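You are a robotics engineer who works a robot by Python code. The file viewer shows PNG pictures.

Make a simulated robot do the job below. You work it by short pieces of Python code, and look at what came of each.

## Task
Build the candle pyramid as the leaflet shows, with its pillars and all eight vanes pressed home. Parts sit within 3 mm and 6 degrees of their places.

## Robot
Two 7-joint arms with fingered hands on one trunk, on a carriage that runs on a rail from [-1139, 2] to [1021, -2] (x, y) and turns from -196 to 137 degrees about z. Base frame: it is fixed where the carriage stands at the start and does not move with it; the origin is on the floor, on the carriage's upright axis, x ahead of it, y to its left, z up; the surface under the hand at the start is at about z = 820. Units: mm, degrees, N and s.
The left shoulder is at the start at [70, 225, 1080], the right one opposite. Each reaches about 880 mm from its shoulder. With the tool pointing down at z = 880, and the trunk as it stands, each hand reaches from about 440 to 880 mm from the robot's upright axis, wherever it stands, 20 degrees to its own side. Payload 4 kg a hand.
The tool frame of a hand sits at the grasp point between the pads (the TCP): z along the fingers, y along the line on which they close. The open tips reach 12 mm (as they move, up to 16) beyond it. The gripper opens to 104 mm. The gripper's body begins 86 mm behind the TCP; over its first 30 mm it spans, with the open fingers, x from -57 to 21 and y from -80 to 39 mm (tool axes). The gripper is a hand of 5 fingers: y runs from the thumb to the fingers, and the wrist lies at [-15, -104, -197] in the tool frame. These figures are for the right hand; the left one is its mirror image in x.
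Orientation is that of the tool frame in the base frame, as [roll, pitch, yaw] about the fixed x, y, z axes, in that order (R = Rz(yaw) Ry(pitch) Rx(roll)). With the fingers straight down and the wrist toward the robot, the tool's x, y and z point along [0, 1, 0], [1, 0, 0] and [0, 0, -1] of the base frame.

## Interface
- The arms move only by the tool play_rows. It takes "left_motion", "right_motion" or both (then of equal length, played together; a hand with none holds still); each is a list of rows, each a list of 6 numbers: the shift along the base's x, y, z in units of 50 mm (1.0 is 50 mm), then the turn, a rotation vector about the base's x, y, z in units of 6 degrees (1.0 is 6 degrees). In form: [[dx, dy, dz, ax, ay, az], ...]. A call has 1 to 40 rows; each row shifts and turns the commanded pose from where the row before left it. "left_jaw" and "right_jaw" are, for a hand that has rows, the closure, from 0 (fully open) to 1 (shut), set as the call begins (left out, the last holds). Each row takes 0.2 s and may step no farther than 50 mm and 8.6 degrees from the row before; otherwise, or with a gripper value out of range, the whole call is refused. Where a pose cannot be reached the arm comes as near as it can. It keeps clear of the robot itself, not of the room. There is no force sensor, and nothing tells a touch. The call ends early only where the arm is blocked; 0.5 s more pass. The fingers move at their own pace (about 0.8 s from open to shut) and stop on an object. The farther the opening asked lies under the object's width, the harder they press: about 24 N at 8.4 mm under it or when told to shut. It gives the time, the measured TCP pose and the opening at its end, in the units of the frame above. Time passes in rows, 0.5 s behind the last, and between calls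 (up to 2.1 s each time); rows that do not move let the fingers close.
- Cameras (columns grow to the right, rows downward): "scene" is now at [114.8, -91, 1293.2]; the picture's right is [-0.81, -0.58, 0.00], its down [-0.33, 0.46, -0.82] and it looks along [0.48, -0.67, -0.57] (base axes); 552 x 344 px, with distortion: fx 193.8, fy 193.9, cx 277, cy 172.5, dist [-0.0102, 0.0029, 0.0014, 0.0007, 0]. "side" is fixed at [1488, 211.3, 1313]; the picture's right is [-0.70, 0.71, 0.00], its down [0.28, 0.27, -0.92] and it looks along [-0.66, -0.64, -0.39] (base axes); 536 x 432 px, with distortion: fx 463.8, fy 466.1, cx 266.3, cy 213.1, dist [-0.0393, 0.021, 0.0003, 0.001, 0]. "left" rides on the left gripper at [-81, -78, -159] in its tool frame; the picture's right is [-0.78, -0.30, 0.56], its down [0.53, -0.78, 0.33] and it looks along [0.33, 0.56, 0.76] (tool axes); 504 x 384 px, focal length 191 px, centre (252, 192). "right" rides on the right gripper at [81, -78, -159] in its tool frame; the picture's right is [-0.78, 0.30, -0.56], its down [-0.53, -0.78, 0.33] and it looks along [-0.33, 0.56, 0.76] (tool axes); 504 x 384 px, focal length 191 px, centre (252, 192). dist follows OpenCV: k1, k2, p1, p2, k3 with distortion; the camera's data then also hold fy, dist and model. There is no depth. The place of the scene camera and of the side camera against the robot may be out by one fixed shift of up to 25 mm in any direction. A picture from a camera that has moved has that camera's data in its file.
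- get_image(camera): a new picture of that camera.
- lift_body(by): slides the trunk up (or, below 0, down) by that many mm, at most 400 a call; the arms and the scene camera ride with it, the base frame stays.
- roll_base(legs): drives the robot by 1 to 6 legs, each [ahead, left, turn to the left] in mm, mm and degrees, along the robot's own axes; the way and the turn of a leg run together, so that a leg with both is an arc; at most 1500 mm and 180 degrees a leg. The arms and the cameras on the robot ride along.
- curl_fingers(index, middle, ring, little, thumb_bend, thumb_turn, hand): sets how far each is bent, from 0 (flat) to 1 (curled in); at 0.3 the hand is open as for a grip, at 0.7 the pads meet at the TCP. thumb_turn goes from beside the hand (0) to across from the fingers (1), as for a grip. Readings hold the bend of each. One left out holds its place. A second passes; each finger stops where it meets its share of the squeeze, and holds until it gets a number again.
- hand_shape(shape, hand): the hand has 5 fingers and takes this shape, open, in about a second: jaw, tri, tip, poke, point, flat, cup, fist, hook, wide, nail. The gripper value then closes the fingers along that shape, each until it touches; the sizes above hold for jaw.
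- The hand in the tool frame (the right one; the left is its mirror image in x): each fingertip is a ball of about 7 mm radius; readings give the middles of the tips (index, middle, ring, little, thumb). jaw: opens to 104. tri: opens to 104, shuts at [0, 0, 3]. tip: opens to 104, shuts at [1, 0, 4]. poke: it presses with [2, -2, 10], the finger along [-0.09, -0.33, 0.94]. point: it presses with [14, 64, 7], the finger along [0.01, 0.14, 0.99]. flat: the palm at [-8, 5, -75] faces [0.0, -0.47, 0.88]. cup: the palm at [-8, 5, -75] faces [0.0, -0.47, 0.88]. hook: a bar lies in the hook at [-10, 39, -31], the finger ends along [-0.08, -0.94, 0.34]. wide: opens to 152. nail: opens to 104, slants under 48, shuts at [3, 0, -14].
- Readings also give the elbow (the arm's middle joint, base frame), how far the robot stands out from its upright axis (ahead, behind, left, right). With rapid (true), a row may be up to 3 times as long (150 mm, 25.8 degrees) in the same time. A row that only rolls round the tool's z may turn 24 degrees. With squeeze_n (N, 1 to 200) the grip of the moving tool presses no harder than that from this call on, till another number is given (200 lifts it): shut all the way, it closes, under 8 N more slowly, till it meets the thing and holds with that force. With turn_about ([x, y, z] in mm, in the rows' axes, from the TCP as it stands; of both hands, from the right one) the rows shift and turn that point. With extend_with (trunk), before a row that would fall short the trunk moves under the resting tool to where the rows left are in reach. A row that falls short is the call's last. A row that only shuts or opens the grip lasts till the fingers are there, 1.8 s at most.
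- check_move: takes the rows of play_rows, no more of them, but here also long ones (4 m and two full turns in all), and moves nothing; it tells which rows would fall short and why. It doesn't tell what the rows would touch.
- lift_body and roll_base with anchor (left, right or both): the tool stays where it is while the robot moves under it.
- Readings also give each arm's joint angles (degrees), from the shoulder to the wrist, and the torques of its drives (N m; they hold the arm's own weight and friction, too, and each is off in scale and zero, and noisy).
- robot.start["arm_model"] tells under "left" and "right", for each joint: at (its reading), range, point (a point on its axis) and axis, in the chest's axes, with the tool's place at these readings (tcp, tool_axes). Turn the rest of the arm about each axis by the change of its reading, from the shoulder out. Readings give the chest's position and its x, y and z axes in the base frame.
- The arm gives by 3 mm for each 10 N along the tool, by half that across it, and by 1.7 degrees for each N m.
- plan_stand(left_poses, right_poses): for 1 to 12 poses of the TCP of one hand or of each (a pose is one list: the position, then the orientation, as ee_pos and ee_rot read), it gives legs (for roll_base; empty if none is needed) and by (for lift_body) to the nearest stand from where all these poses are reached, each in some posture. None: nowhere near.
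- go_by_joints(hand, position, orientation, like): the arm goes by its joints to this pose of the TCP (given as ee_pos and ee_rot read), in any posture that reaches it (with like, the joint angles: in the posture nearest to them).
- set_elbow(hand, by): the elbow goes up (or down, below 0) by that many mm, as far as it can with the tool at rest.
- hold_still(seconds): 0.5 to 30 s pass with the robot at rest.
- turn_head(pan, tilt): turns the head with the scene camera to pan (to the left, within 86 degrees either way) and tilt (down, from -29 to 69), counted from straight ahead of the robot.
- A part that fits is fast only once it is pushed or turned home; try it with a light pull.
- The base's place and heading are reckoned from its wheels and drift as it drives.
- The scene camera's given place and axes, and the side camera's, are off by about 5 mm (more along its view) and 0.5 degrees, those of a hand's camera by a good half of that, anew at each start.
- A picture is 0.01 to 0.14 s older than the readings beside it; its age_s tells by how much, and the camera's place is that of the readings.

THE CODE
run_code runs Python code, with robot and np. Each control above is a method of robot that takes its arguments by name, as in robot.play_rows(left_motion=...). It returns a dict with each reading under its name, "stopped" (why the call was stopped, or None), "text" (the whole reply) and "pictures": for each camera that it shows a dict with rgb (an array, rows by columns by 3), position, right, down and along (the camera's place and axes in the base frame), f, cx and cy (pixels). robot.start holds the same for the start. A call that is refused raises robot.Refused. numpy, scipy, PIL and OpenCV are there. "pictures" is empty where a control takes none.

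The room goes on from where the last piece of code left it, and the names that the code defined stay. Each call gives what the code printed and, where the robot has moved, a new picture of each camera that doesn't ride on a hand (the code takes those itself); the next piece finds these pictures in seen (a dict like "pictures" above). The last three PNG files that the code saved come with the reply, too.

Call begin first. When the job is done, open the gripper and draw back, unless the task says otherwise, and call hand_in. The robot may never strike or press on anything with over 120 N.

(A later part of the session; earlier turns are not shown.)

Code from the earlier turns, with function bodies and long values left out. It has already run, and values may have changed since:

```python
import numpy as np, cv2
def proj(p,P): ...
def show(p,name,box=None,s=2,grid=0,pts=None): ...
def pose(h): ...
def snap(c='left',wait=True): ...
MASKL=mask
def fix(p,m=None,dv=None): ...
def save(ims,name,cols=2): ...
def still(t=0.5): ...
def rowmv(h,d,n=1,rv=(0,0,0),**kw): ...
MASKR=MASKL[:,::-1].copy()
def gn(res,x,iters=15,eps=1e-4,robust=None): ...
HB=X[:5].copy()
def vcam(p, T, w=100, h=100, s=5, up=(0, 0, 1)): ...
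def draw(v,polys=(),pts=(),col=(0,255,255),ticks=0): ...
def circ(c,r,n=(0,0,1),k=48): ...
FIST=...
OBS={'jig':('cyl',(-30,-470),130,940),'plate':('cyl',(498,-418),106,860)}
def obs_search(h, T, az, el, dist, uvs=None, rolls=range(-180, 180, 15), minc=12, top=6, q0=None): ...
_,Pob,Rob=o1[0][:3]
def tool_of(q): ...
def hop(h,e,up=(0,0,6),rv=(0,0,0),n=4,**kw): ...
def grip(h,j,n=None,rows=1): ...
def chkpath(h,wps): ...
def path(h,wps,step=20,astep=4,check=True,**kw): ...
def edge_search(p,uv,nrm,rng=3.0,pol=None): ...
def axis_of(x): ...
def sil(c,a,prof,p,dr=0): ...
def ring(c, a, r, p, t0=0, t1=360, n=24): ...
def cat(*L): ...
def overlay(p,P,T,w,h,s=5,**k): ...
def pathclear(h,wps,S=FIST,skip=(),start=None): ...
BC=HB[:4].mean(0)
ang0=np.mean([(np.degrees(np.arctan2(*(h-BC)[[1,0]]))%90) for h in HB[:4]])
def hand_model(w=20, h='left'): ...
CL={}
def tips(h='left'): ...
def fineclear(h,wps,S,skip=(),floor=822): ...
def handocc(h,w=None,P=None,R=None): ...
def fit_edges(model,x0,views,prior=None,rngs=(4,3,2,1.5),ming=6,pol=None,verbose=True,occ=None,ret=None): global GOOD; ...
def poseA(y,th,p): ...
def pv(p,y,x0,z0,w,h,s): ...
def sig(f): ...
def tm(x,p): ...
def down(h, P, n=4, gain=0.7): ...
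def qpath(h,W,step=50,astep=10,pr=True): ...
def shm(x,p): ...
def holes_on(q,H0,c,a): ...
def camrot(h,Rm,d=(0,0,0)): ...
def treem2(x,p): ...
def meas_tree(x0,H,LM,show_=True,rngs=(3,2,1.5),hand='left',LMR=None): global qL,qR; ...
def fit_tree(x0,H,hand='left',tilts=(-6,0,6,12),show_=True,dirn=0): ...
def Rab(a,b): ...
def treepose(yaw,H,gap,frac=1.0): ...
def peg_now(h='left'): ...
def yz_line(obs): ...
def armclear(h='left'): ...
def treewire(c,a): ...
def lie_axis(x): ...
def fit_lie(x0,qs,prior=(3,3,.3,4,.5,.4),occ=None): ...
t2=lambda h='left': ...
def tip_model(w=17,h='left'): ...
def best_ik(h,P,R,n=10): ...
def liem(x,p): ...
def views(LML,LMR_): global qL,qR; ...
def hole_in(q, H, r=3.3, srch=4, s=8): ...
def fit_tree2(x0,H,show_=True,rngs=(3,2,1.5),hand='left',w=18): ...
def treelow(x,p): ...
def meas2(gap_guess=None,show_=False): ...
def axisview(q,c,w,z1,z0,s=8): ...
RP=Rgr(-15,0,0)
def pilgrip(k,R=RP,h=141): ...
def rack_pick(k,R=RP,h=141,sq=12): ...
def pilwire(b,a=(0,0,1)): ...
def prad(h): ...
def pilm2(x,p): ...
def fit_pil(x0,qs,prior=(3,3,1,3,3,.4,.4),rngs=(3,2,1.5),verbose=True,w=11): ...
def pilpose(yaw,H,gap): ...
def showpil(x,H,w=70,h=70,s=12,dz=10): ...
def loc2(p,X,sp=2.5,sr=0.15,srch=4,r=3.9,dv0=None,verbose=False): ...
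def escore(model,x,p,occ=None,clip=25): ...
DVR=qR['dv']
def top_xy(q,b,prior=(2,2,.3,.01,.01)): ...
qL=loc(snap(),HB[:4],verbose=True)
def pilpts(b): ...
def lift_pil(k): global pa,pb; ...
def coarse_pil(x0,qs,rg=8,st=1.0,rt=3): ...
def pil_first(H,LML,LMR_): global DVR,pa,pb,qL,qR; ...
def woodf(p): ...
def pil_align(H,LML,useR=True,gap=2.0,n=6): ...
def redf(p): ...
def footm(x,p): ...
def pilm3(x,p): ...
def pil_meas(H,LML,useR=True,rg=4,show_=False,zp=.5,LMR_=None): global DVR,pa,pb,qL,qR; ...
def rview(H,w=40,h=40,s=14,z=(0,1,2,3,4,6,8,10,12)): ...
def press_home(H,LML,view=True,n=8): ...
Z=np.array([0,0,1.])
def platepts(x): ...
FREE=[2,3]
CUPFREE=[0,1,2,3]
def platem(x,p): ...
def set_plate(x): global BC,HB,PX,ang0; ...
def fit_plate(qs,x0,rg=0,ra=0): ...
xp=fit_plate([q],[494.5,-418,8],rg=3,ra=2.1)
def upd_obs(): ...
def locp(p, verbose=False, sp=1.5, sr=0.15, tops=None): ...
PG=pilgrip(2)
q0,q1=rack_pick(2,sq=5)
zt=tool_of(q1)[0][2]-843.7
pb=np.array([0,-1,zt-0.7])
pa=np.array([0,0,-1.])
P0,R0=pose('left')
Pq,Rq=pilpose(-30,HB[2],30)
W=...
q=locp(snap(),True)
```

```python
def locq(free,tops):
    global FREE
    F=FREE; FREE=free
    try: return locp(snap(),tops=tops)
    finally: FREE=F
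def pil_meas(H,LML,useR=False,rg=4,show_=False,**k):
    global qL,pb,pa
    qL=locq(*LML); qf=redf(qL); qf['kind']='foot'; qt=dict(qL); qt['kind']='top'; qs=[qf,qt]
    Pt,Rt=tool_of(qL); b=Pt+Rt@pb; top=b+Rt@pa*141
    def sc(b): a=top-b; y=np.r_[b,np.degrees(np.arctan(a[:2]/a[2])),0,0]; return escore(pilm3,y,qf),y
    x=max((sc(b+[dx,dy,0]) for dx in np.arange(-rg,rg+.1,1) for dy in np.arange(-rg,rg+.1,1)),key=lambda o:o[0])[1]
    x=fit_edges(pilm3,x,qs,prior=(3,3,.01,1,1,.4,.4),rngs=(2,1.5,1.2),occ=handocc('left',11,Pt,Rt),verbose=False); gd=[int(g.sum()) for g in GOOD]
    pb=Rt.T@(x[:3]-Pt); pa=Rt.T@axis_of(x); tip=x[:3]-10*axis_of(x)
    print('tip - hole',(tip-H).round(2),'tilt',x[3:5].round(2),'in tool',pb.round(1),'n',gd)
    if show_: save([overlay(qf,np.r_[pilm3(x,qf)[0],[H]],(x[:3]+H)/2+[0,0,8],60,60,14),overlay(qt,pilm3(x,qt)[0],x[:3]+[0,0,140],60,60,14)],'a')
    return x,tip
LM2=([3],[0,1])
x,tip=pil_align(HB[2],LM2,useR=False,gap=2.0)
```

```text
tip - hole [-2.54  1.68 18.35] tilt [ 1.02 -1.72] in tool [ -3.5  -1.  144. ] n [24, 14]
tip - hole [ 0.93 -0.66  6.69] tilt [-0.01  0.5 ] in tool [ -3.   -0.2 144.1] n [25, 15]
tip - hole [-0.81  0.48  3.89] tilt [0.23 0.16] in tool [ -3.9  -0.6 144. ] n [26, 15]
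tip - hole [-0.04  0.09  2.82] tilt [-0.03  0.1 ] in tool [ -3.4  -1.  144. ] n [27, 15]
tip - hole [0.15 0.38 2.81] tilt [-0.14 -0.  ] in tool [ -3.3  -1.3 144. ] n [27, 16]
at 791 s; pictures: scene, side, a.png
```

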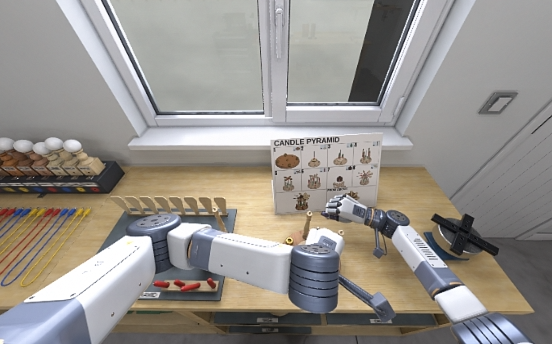

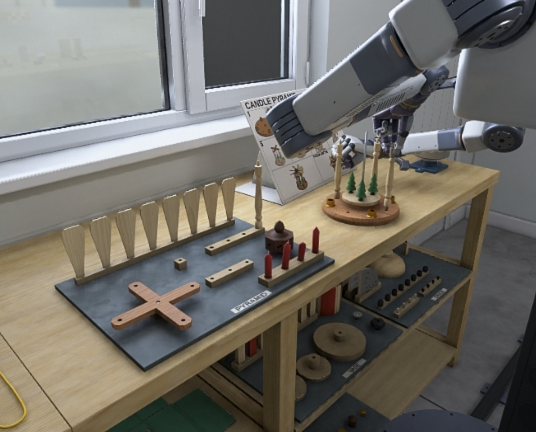

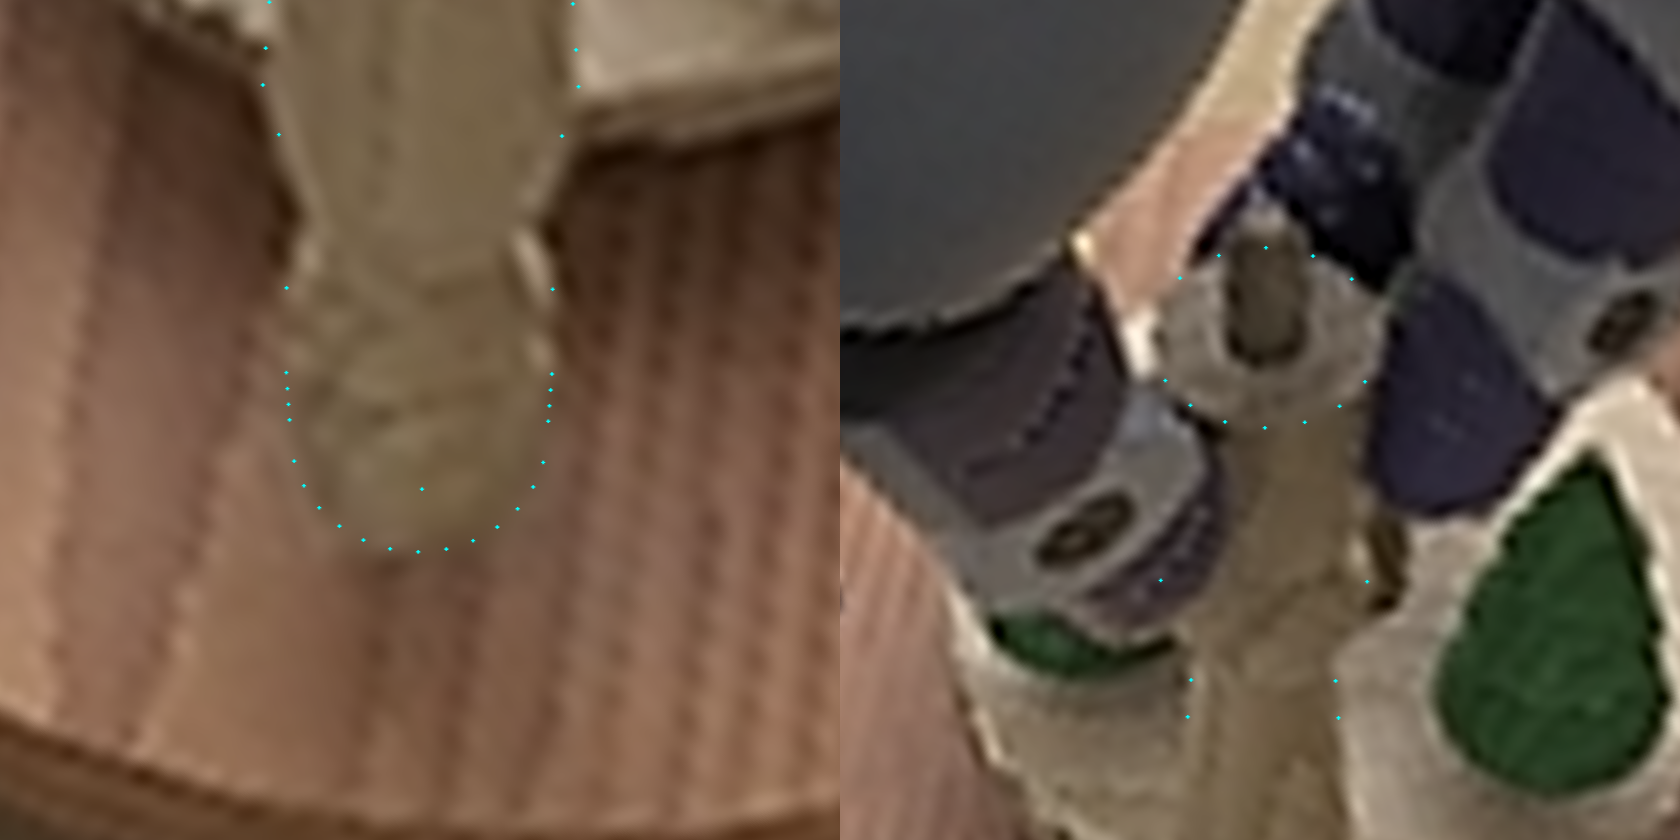

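```python
print('top in tool',pb+pa*150)
Pb=pose('left')[0]
for d in (5.5,4,3.3):
    rowmv('left',[0,0,-d],n=5); still(); x,tip=pil_meas(HB[2],LM2,rg=2,show_=True); print('   moved',pose('left')[0]-Pb,'top in tool',pb+pa*150,tips())
    if d==5.5 and (np.linalg.norm(tip[:2]-HB[2][:2])>1.2): break
```

```text
top in tool [ 0.6   1.51 -5.89]
tip - hole [ 0.87  0.19 -0.82] tilt [-0.23 -0.09] in tool [ -2.4  -1.5 144.1] n [27, 16]
   moved [-1.3  1.  -2.7] top in tool [ 1.14  2.18 -5.86] [[-8.9, 9.5, 4.2], [9.0, 10.0, 4.0], [0.6, -12.8, 3.5]]
tip - hole [ 1.69 -1.5  -5.66] tilt [-1.09  1.28] in tool [ -0.8  -0.  144.1] n [28, 12]
   moved [-0.6  0.8 -8.5] top in tool [-1.34  1.22 -5.88] [[-8.9, 9.5, 4.2], [9.0, 10.0, 4.0], [0.1, -11.9, 2.9]]
tip - hole [  1.93  -3.76 -10.22] tilt [-1.05  2.21] in tool [ -0.1   0.8 144.2] n [29, 13]
   moved [  0.1  -0.6 -12.6] top in tool [-1.45 -0.03 -5.84] [[-8.9, 9.5, 4.2], [9.0, 10.0, 4.0], [0.1, -11.9, 2.9]]
at 797 s; pictures: scene, side, a.png
```

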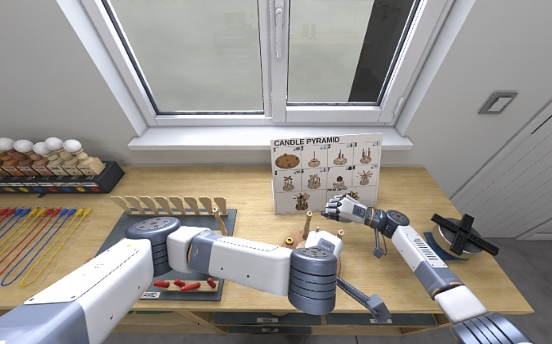

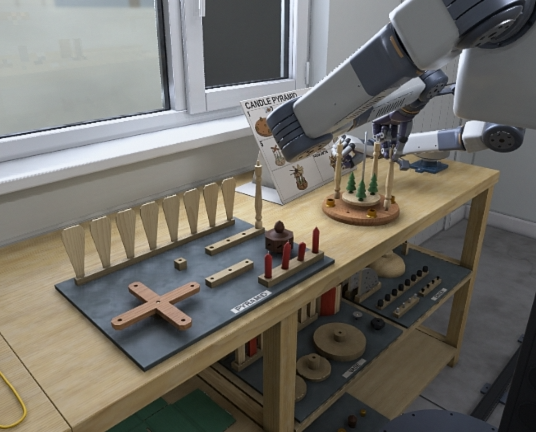

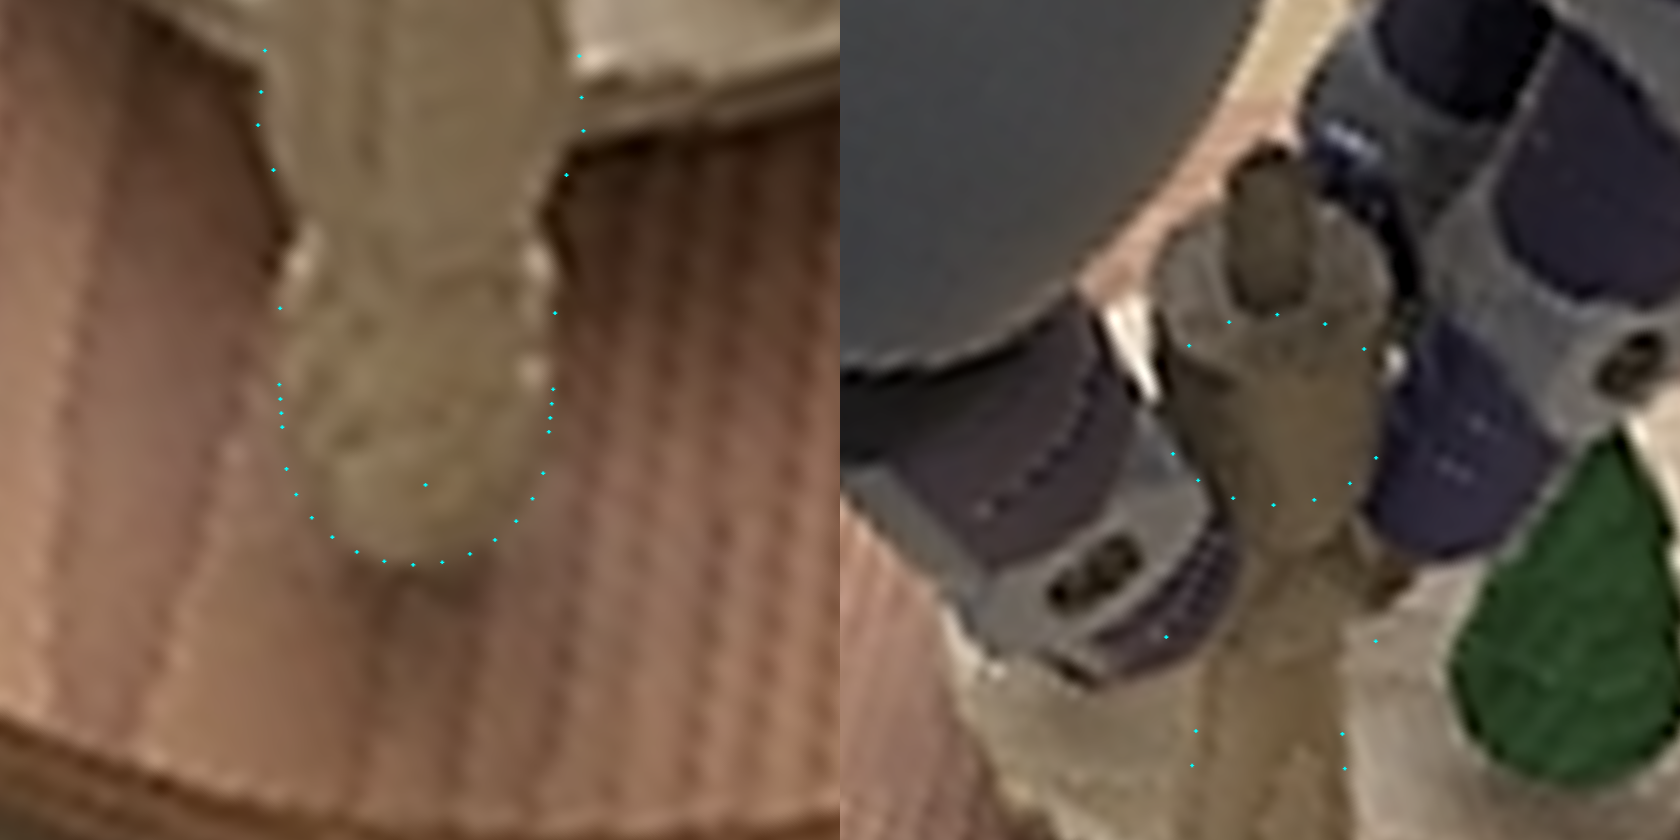

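```python
Wr=[(Pob+[-70,10,12],Rob),(Pob+[-65,78,14],Rob)]
print(chkpath('right',Wr)[:60],pathclear('right',Wr,S=FIST))
path('right',Wr,step=20); still()
pR=snap('right'); qR=locp(pR,True,sp=3); qL=locq(*LM2)
save([show(qR,None,s=2,pts=HB[:4]),draw(vcam(qR,HB[2]+[0,0,15],70,60,12),[circ(HB[2],3.9)])],'a')
```

```text
every row is in reach
right fingertips at the last pose, as  (4.0, 'jig', 6, array([ 363., -554.,  909.]))
right at [ 369.8 -484.5  912.4] err [1.74 1.1  1.47] q [2.0, 37.9, -12.1, 77.6, 135.5, -67.0, -124.0] elbow [163.7, -102.2, 1052.2] tips [[5.8, -6.6, -56.9], [-9.1, -7.3, -57.3], [19.6, 18.1, -18.8]]
locp right [-1.07 -4.22  1.    0.21  0.18  0.96] n 111 med 0.44
at 799 s; pictures: scene, side, a.png
```

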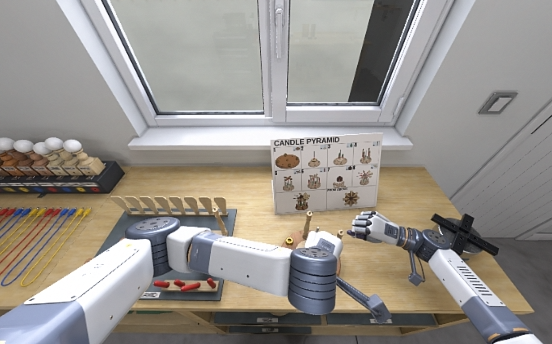

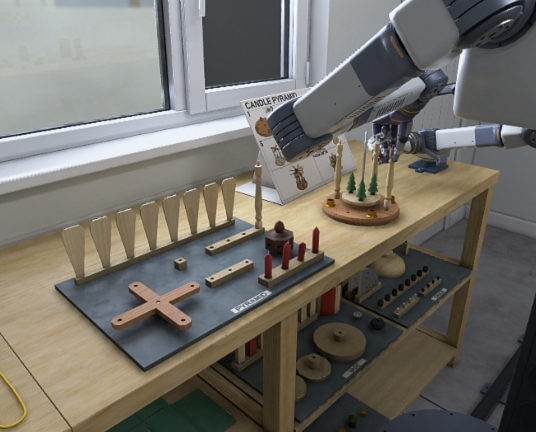

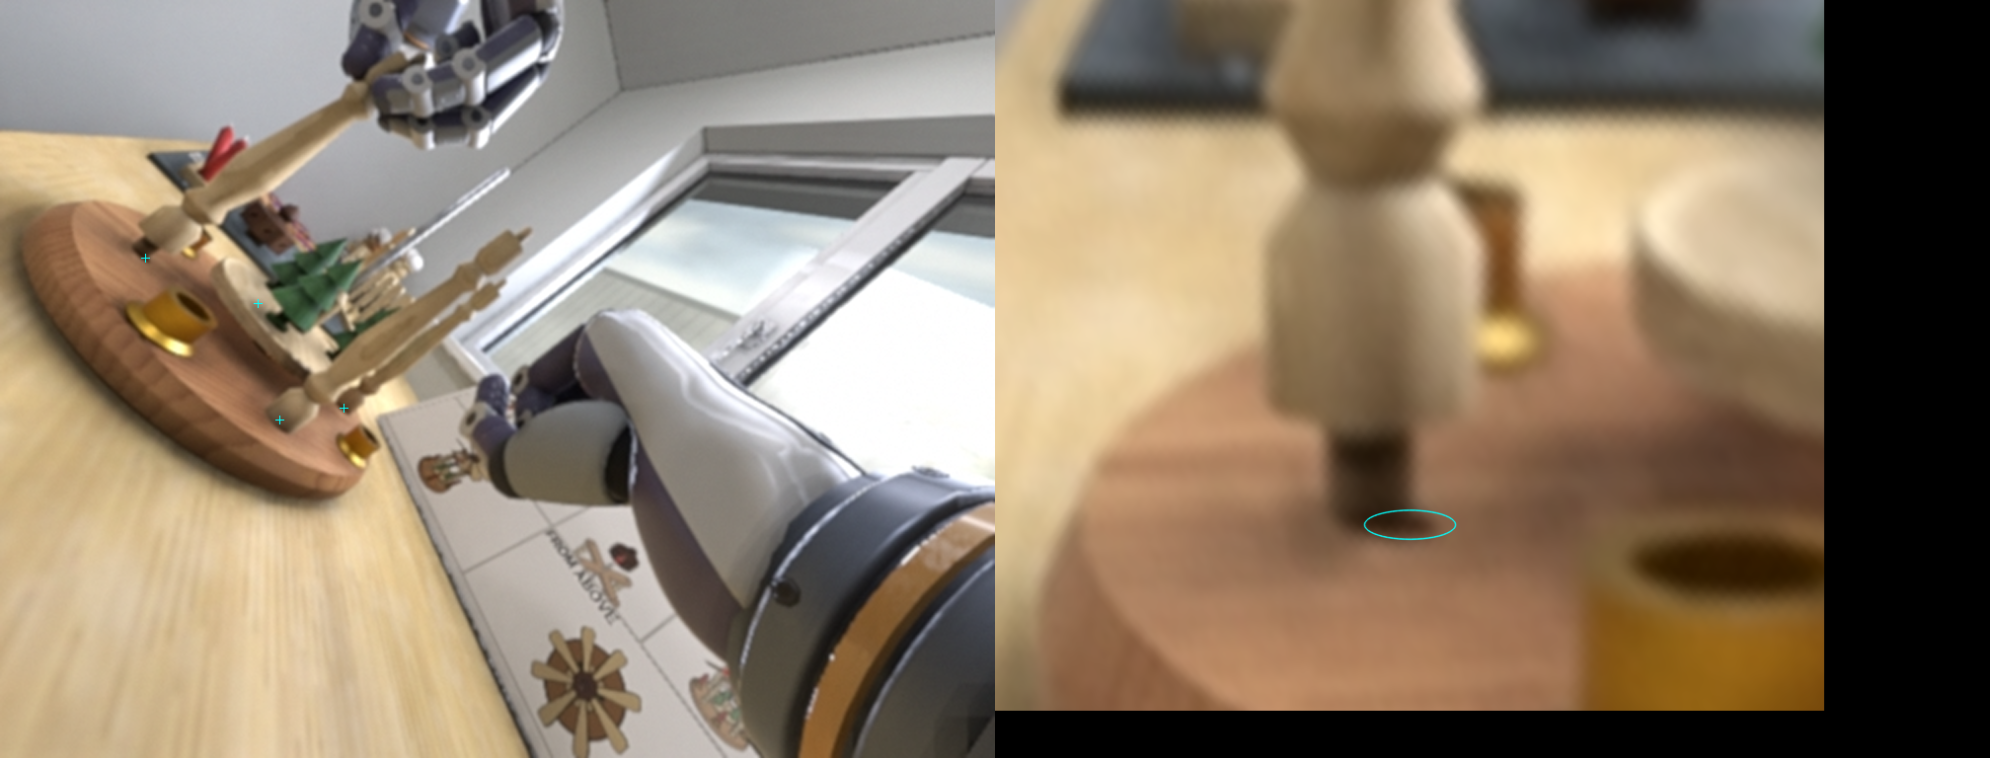

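```python
rowmv('left',[0,0,7],n=5); still()
def footm(x,p):
    a=axis_of(x); c=x[:3]; dr=x[5]
    P,Po,Pt=ring(c,a,8.7+dr,p,-75,75,13); f=p['position']-c; f[2]=0; f/=np.linalg.norm(f); sh=-FB*f
    return cat(sil(c,a,[(z,prad(z)+dr) for z in(2,5,8,11,26,50,57,62,68)],p),(P+sh,Po+sh,Pt+sh))
FB=0
def pil_meas(H,LML,useR=False,rg=4,show_=False,zp=.7,LMR_=None):
    global qL,qR,pb,pa,QR0
    qL=locq(*LML); qf=redf(qL); qf['kind']='foot'; qt=dict(qL); qt['kind']='top'; qs=[qf,qt]
    if useR:
        if LMR_ is not None: qR=loc2(snap('right'),LMR_,dv0=DVR,verbose=True); QR0=qR
        else: qR=dict(QR0); qR['rgb']=snap('right')['rgb']; qR.pop('_g',None); qR.pop('_f',None)
        qs.append(qR)
    Pt,Rt=tool_of(qL); b=Pt+Rt@pb; top=b+Rt@pa*141
    def sc(b): a=top-b; y=np.r_[b,np.degrees(np.arctan(a[:2]/a[2])),0,0]; return escore(pilm3,y,qf)+(escore(pilm3,y,qs[2]) if useR else 0),y
    x=max((sc(b+[dx,dy,0]) for dx in np.arange(-rg,rg+.1,1) for dy in np.arange(-rg,rg+.1,1)),key=lambda o:o[0])[1]
    x=fit_edges(pilm3,x,qs,prior=(3,3,zp if useR else .01,1,1,.4,.4),rngs=(2,1.5,1.2),occ=handocc('left',11,Pt,Rt),verbose=False); gd=[int(g.sum()) for g in GOOD]
    pb=Rt.T@(x[:3]-Pt); pa=Rt.T@axis_of(x); tip=x[:3]-10*axis_of(x)
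    print('tip - hole',(tip-H).round(2),'tilt',x[3:5].round(2),'in tool',pb.round(1),'n',gd)
    if show_: save([overlay(qf,np.r_[pilm3(x,qf)[0],[H]],(x[:3]+H)/2+[0,0,8],60,60,10),overlay(qt,pilm3(x,qt)[0],x[:3]+[0,0,140],60,60,10)]+([overlay(qR,np.r_[pilm3(x,qR)[0],[H]],(x[:3]+H)/2+[0,0,8],60,60,10)] if useR else []),'a',3)
    return x,tip
DVR=np.array([0.5,-0.5,1.5,0,0,0]); pb=np.array([-3,-1,134.]); pa=np.array([3.5,2.5,-150.]); pa/=np.linalg.norm(pa)
x,tip=pil_meas(HB[2],LM2,True,show_=True,zp=2,LMR_=HB[2:3])
```

```text
loc2 dv [-0.09 -1.5  -0.15 -0.01  0.   -0.02] res [0.01]
tip - hole [1.3  2.04 6.68] tilt [-0.62 -0.49] in tool [ -2.8  -3.1 133.7] n [26, 14, 48]
at 801 s; pictures: scene, side, a.png
```

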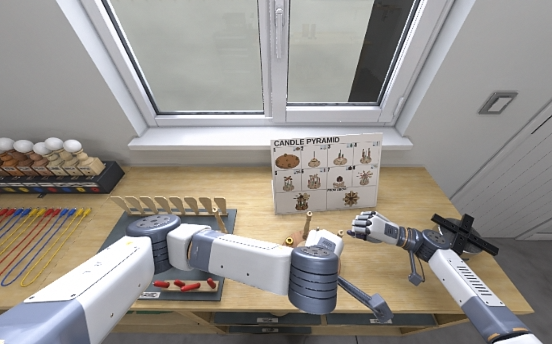

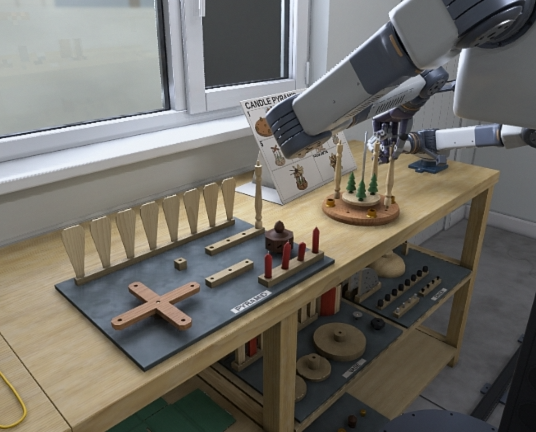

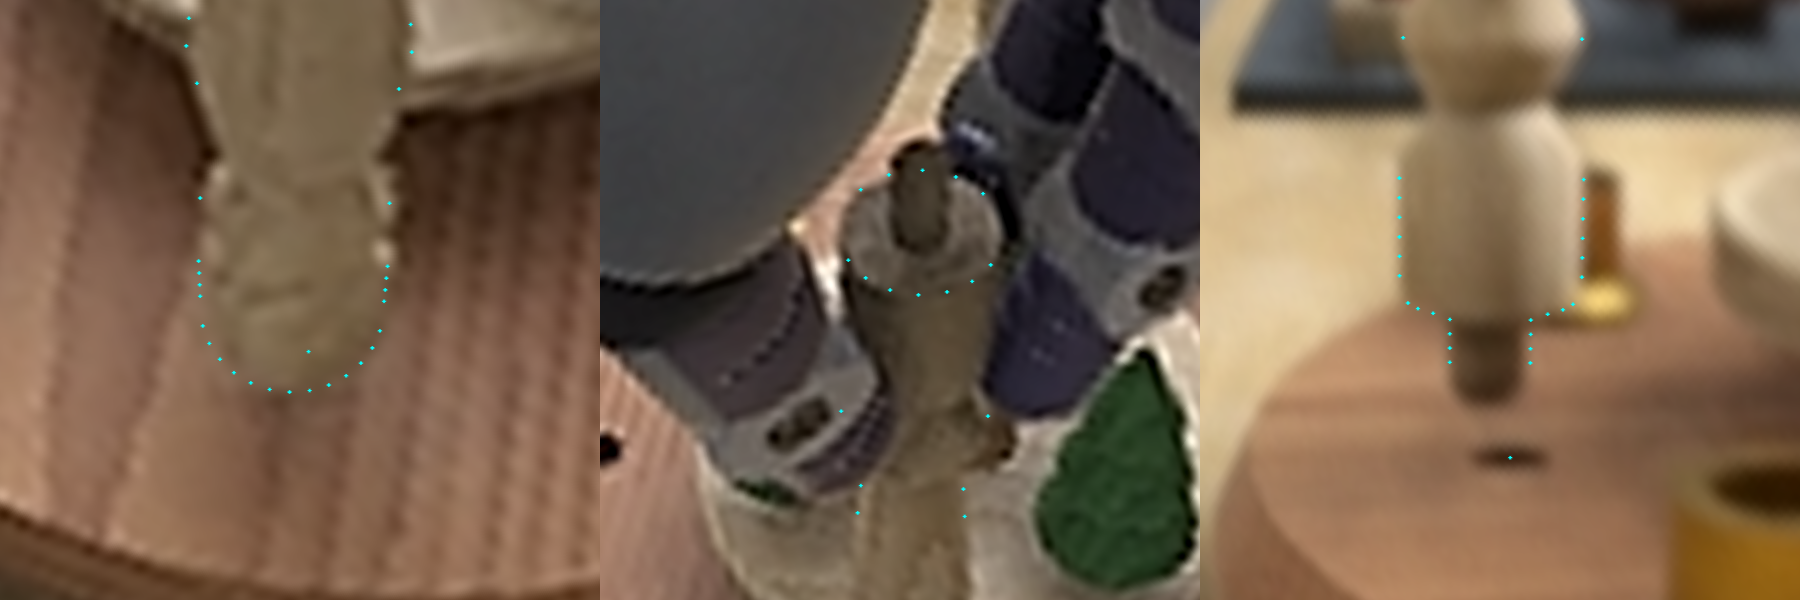

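```python
def left_bias(x):
    qf=redf(qL); qf['kind']='foot'; y=fit_edges(pilm3,x,[qf],prior=(3,3,.01,.1,.1,.4,.4),rngs=(2,1.5,1.2),verbose=False); f=qL['position']-x[:3]; f[2]=0; f/=np.linalg.norm(f)
    print('left-only minus joint: along',round((y-x)[:3]@f,2),'across',round((y-x)[:3]@np.cross(f,Z),2),'dr',y[5].round(2))
left_bias(x)
x,tip=pil_align(HB[2],LM2,useR=True,gap=1.5); left_bias(x)
Pb=pose('left')[0]
rowmv('left',[0,0,-4.5],n=5); still(); x,tip=pil_meas(HB[2],LM2,True,rg=2,show_=True,zp=2); print(pose('left')[0]-Pb)
```

```text
left-only minus joint: along -0.87 across -0.18 dr 0.75
tip - hole [0.91 2.1  6.18] tilt [-0.41 -0.57] in tool [ -3.2  -2.9 134.2] n [25, 14, 48]
tip - hole [0.34 1.   3.69] tilt [-0.07 -0.56] in tool [ -3.6  -2.7 133.4] n [25, 14, 47]
tip - hole [ 0.2  -0.36  1.27] tilt [ 0.05 -0.55] in tool [ -3.5  -2.7 133.4] n [25, 14, 48]
tip - hole [ 0.42 -0.39  1.26] tilt [-0.06 -0.54] in tool [ -3.3  -2.8 133.4] n [25, 15, 48]
left-only minus joint: along -0.21 across -0.0 dr 0.39
tip - hole [-0.32 -0.46 -3.71] tilt [-0.33 -0.56] in tool [ -3.5  -2.8 133.4] n [27, 15, 47]
[-0.8 -1.1 -5.7]
at 807 s; pictures: scene, side, a.png
```

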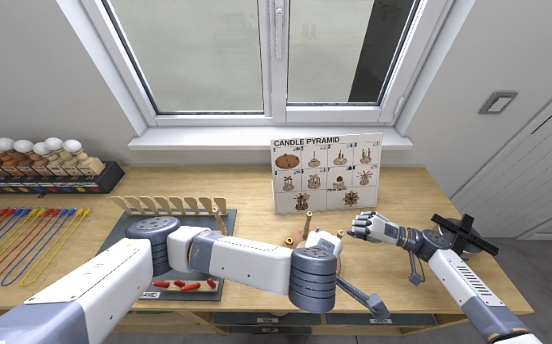

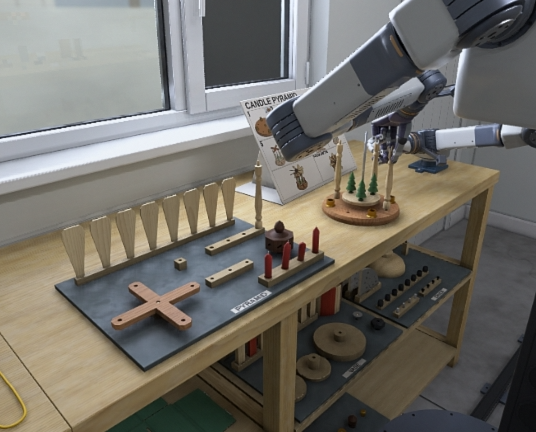

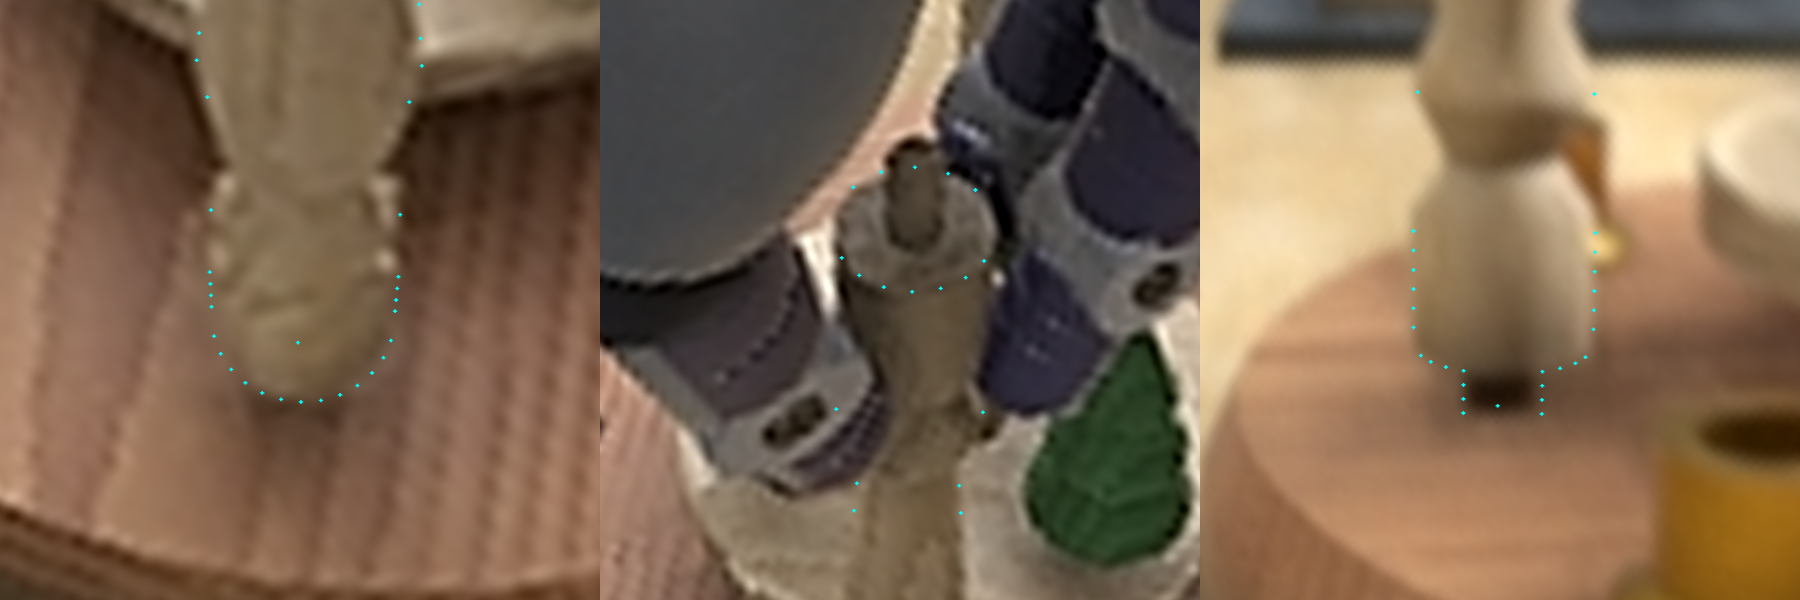

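```python
rowmv('left',[0,0.3,-6],n=6); still(); im0=rview(HB[2])
def press_home(H,LM,view=True,n=7.5,sq=19,ims=None):
    ims=ims or []
    grip('left',0.72,200); still()
    Pt,Rt=tool_of(locq(*LM)); Pg=np.r_[H[:2],841.5+143]-Rt@[0,0.3,3.4]; print('regrip by',Pg-Pt)
    rowmv('left',Pg-Pt+[0,0,4],n=4); rowmv('left',[0,0,-4],n=3)
    Pt,Rt=tool_of(locq(*LM)); e=Pg-Pt; print('left',e)
    if np.linalg.norm(e[:2])>1: hop('left',e*[.7,.7,.5],up=(0,0,4))
    grip('left',1.0,sq); still(); Pb=pose('left')[0]
    rowmv('left',[0,0,-n],n=5); print('pressed',pose('left')[0]-Pb,tips())
    grip('left',1.0,2); rowmv('left',[0,0,n-1],n=3); still(); print('unloaded',pose('left')[0]-Pb,tips())
    if view: ims.append(rview(H))
    q1=fix(snap())
    rowmv('left',[0,0,4],n=4); still(); print('pulled',pose('left')[0]-Pb)
    if view: ims.append(rview(H))
    q2=fix(snap())
    grip('left',0.70,200); still(); q3=fix(snap())
    ims+=[draw(vcam(q,H+[0,0,150],50,50,11.2),[circ(H+[0,0,150],7.9)]) for q in(q1,q2,q3)]
    save(ims,'a',3)
press_home(HB[2],LM2,ims=[im0])
```

```text
gap 27.4 tips [[-7.5, 22.1, 3.8], [9.2, 21.0, 4.2], [25.4, -6.9, -56.0], [36.7, -8.3, -63.1], [0.4, -22.3, 3.3]]
regrip by [ 0.91  0.18 11.13]
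left [-0.12  0.47  0.27]
gap 5.4 tips [[-10.1, 12.9, 4.0], [9.1, 1.0, -0.1], [25.0, -7.1, -59.3], [36.3, -8.8, -66.5], [0.4, -7.3, 2.5]]
pressed [-0.2 -0.5 -2.3] [[-9.7, 14.3, 4.5], [8.5, 2.0, 0.5], [1.2, -6.8, 2.4]]
gap 5.6 tips [[-9.9, 13.4, 5.4], [8.3, 6.0, 2.8], [24.6, -3.7, -65.3], [36.6, -5.6, -69.6], [1.3, -8.9, 2.5]]
unloaded [ 0.8 -2.  -2. ] [[-9.1, 12.7, 4.6], [9.1, 10.6, 3.8], [0.2, -13.6, 3.1]]
pulled [-0.3 -1.2  1.8]
gap 27.9 tips [[-9.7, 21.8, 4.9], [8.9, 23.6, 4.1], [24.5, -7.5, -55.8], [36.2, -7.6, -61.2], [-0.4, -24.3, 3.8]]
at 823 s; pictures: scene, side, a.png
```

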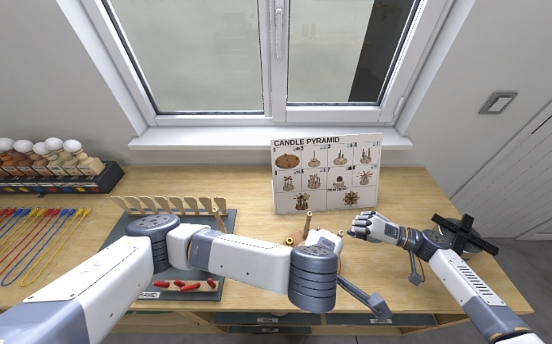

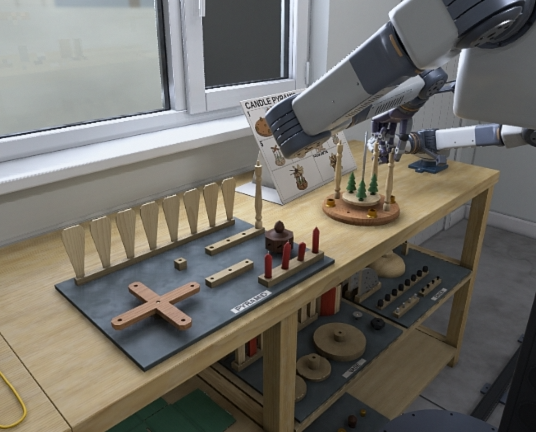

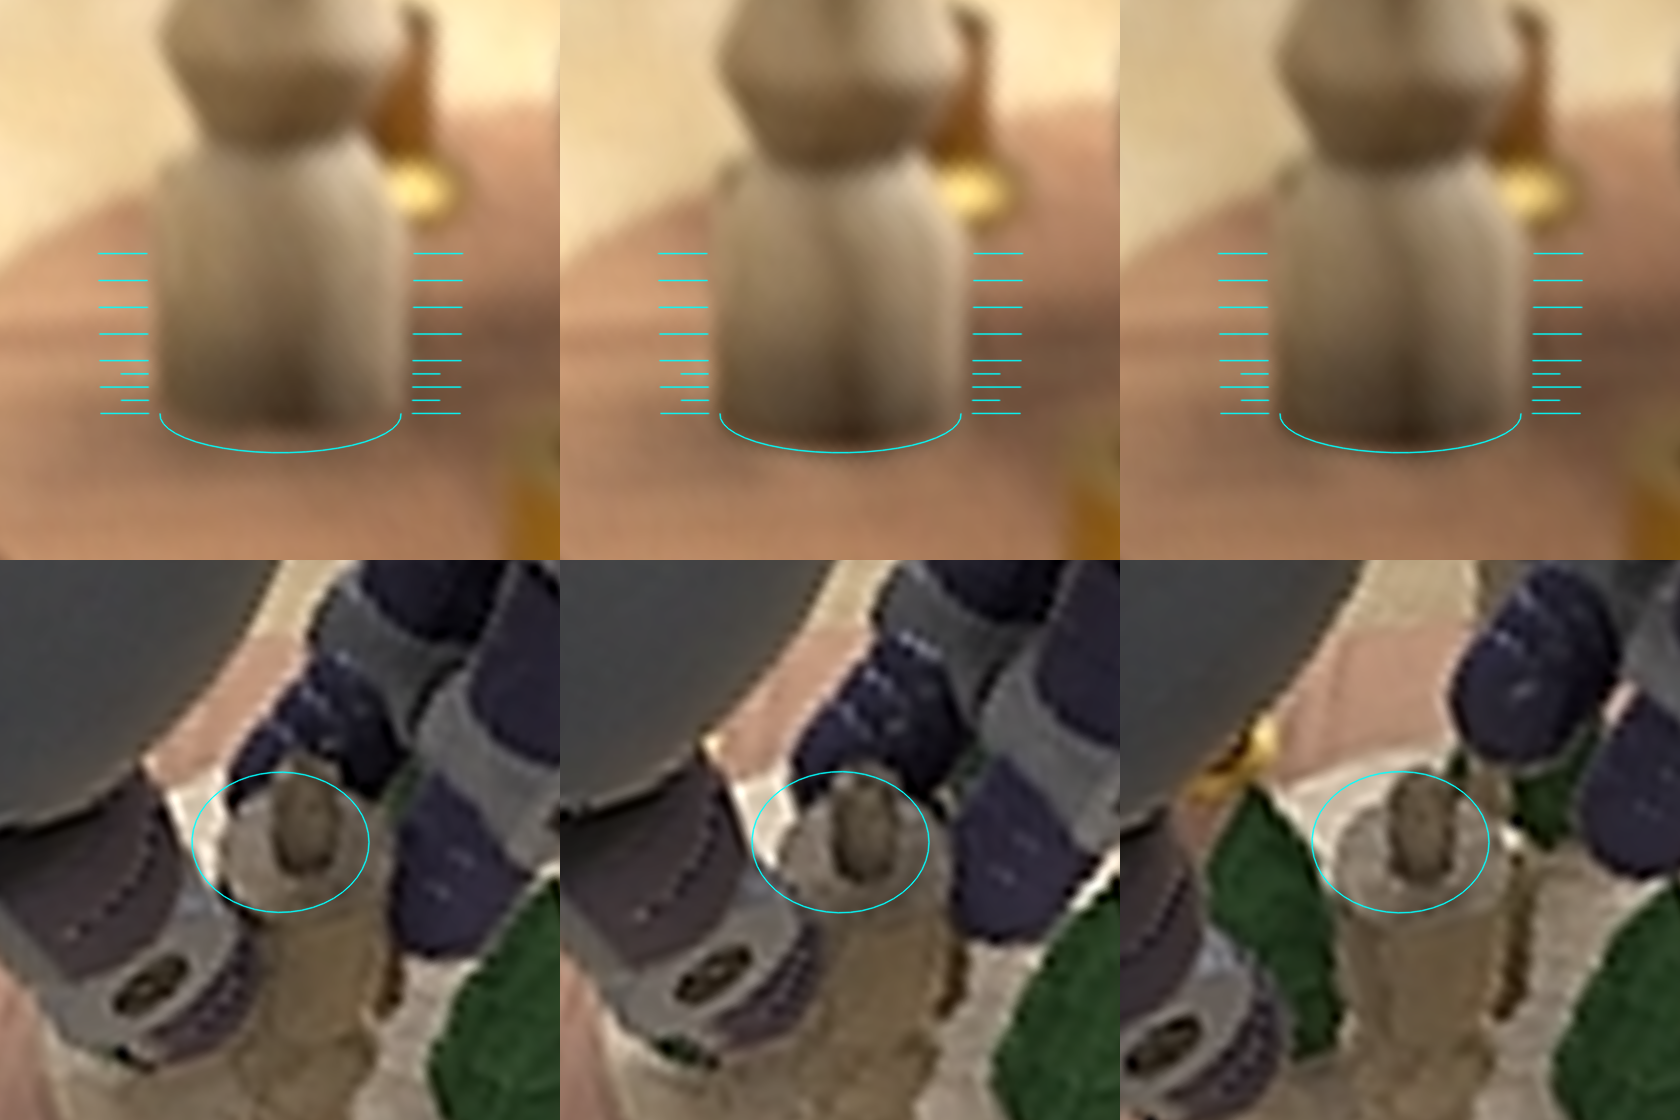

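```python
FREE=[3]; set_plate(PX)
P0,R0=pose('left'); PG=pilgrip(3)
W=[(P0+[0,0,60],R0),([560,-380,1060],R0),([700,-470,1065],RP),(PG+[0,0,70],RP)]
print(fineclear('left',W,hand_model(23)))
path('left',W[:2],step=20,astep=5); still(); q=fix(snap()); xp=fit_plate([q],PX,rg=2,ra=1.4); set_plate(xp)
path('left',W[2:],step=25,astep=5); still()
q0,q1=rack_pick(3,sq=5); zt=tool_of(q1)[0][2]-843.7; print('z in tool',zt)
rowmv('left',[0,0,20],n=7); still(1.0); print(tips())
pb=np.array([0,-1,zt-1.0]); pa=np.array([0,0,-1.])
P0,R0=pose('left'); Pq,Rq=pilpose(-20,HB[3],28); CL.pop('pil1',None); OBS.pop('pillars',None)
W=[(P0+[0,5,20],R0),([740,-470,1045],R0),([640,-425,1035],Rq),(Pq+[10,0,10],Rq),(Pq,Rq)]
print(fineclear('left',W,hand_model(12)))
path('left',W,step=14,astep=3); still(1.0)
LM3=([],[0,1,2]); FB=0.5
x,tip=pil_align(HB[3],LM3,useR=False,gap=1.5)
```

```text
((6.9, 'P2', [-0.0, -24.0, 2.0]), [483.0, -347.0, 995.0])
left at [ 560.3 -380.  1060.1] err [0.3 0.  0.1] q [57.3, 20.0, -76.1, 132.4, 30.2, -98.1, 63.5] elbow [920.4, -345.5, 1148.5] tips [[-9.7, 21.8, 4.9], [8.9, 23.6, 4.1], [-0.4, -24.3, 3.8]]
fit [ 492.89 -417.38    8.03] sd [0.11 0.1  0.08] ['88/90 med 0.23']
left at [ 794.3 -496.4 1058.3] err [1.31 2.93 0.2 ] q [52.9, 58.5, -59.5, 125.6, 47.1, -72.8, 47.4] elbow [1100.8, -227.6, 1212.6] tips [[-9.7, 21.8, 4.9], [8.9, 23.6, 4.1], [-0.4, -24.3, 3.8]]
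loc: too few 1
loc: too few 1
loc: too few 1
loc: too few 1
servo 2 at [ 792.89 -500.66  987.25] err [-0.1  -1.33 -0.85] rot [ 0.05  0.01 -0.03]
gap 8.5 tips [[-8.6, 8.7, 4.1], [8.3, 12.4, 3.7], [24.5, -6.5, -58.1], [35.7, -8.4, -63.8], [0.0, -12.9, 2.9]]
loc: too few 1
z in tool 143.59160847654448
[[-9.3, 8.5, 4.1], [8.9, 11.5, 3.6], [0.3, -11.9, 3.3]]
((42.4, 'shaft', [-10.0, 28.0, -30.0]), [563.0, -408.0, 1012.0])
left at [ 564.4 -408.  1015. ] err [0.91 0.31 2.91] q [51.5, 20.1, -76.6, 125.4, 22.8, -96.3, 67.3] elbow [921.1, -323.8, 1119.5] tips [[-9.3, 8.5, 4.1], [8.9, 11.5, 3.6], [0.4, -12.3, 2.9]]
tip - hole [ 0.12 -1.22 20.43] tilt [ 0.31 -0.56] in tool [  0.5   0.2 142.6] n [27, 17]
tip - hole [-1.37  1.15  5.5 ] tilt [ 0.48 -0.48] in tool [ -0.3  -0.7 142.6] n [29, 17]
tip - hole [-0.22 -0.6   1.76] tilt [ 0.42 -0.23] in tool [  0.   -0.2 142.6] n [28, 17]
tip - hole [-0.09 -0.07  2.94] tilt [ 0.3  -0.44] in tool [ -0.   -0.7 142.6] n [29, 17]
tip - hole [-0.09 -0.57  2.98] tilt [ 0.32 -0.24] in tool [  0.1  -0.3 142.6] n [29, 17]
at 854 s; pictures: scene, side, a.png
```

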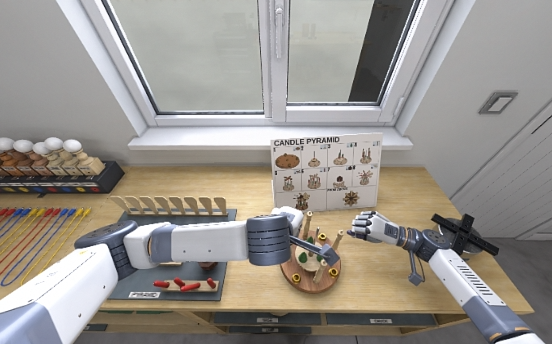

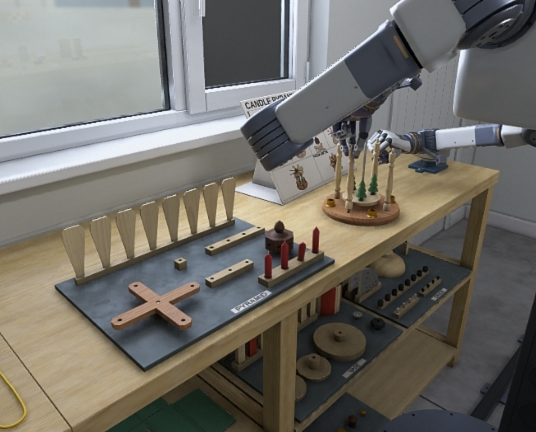

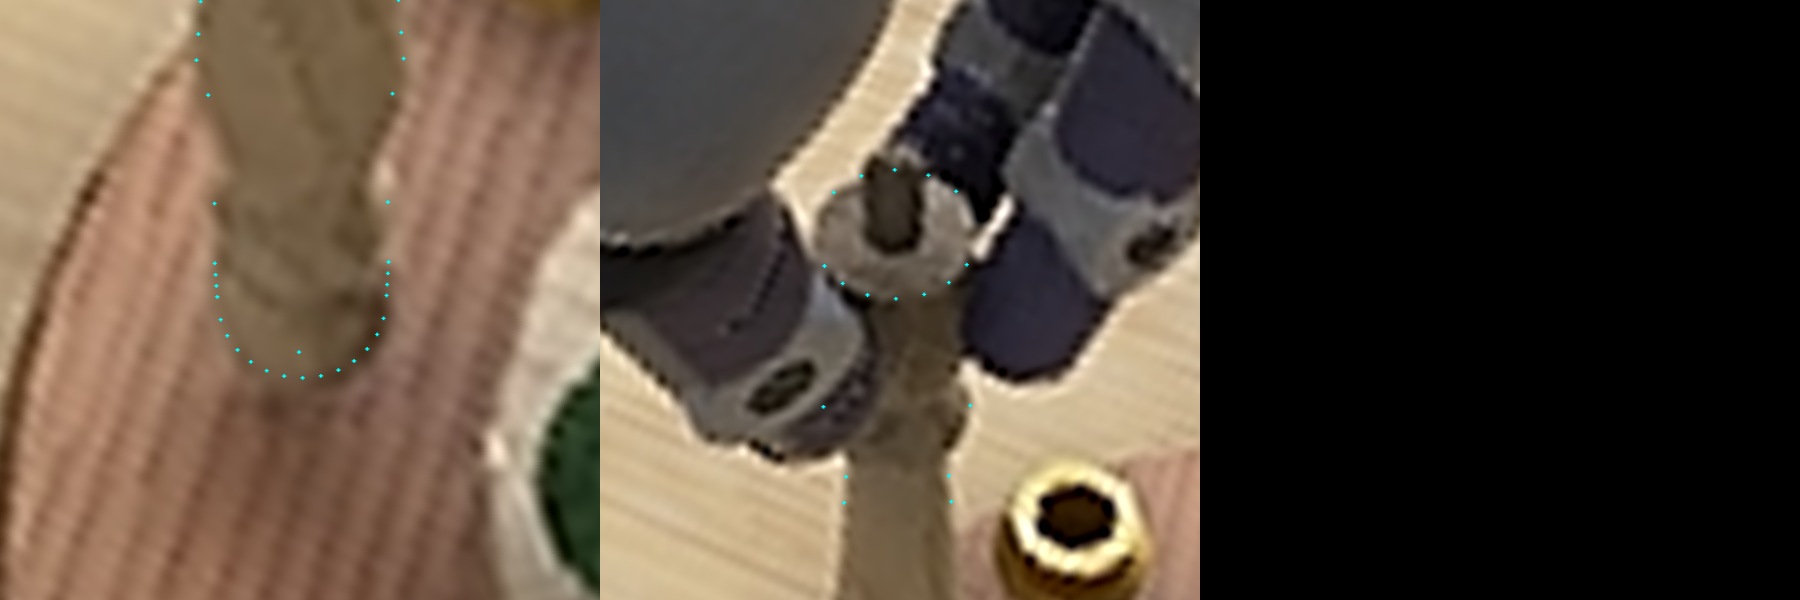

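```python
def topslip(q):
    Pt,Rt=tool_of(q); t=Pt+Rt@(pb0+pa0*150); best=max((escore(lambda x,p: ring(x,Z,7.8,p,0,340,18),t+[0,0,dz],q),dz) for dz in np.arange(-3,8,.25)); return best[1]
pb0,pa0=pb.copy(),pa.copy(); Pb=pose('left')[0]; ims=[]
for d in (2,3,2):
    rowmv('left',[0,0,-d],n=3); still(); x,tip=pil_meas(HB[3],LM3,rg=1); s=topslip(qL); print('   moved',pose('left')[0]-Pb,'slip',s)
    ims.append(draw(vcam(qL,tool_of(qL)[0],50,50,10)))
    if s>1.2: break
save(ims,'a',3)
```

```text
tip - hole [ 1.38 -0.43  0.06] tilt [ 0.1  -0.32] in tool [  0.6  -0.7 142.6] n [28, 17]
   moved [ 1.1  0.2 -1.5] slip 1.0
tip - hole [ 0.07  0.66 -2.43] tilt [ 0.57 -0.77] in tool [ -0.7  -1.3 142.6] n [29, 17]
   moved [ 1.3  1.2 -5.1] slip 0.75
tip - hole [ 0.76 -0.96 -4.65] tilt [0.21 0.05] in tool [  1.    0.5 142.6] n [29, 16]
   moved [ 1.   1.  -7.1] slip 0.75
at 858 s; pictures: scene, side, a.png
```

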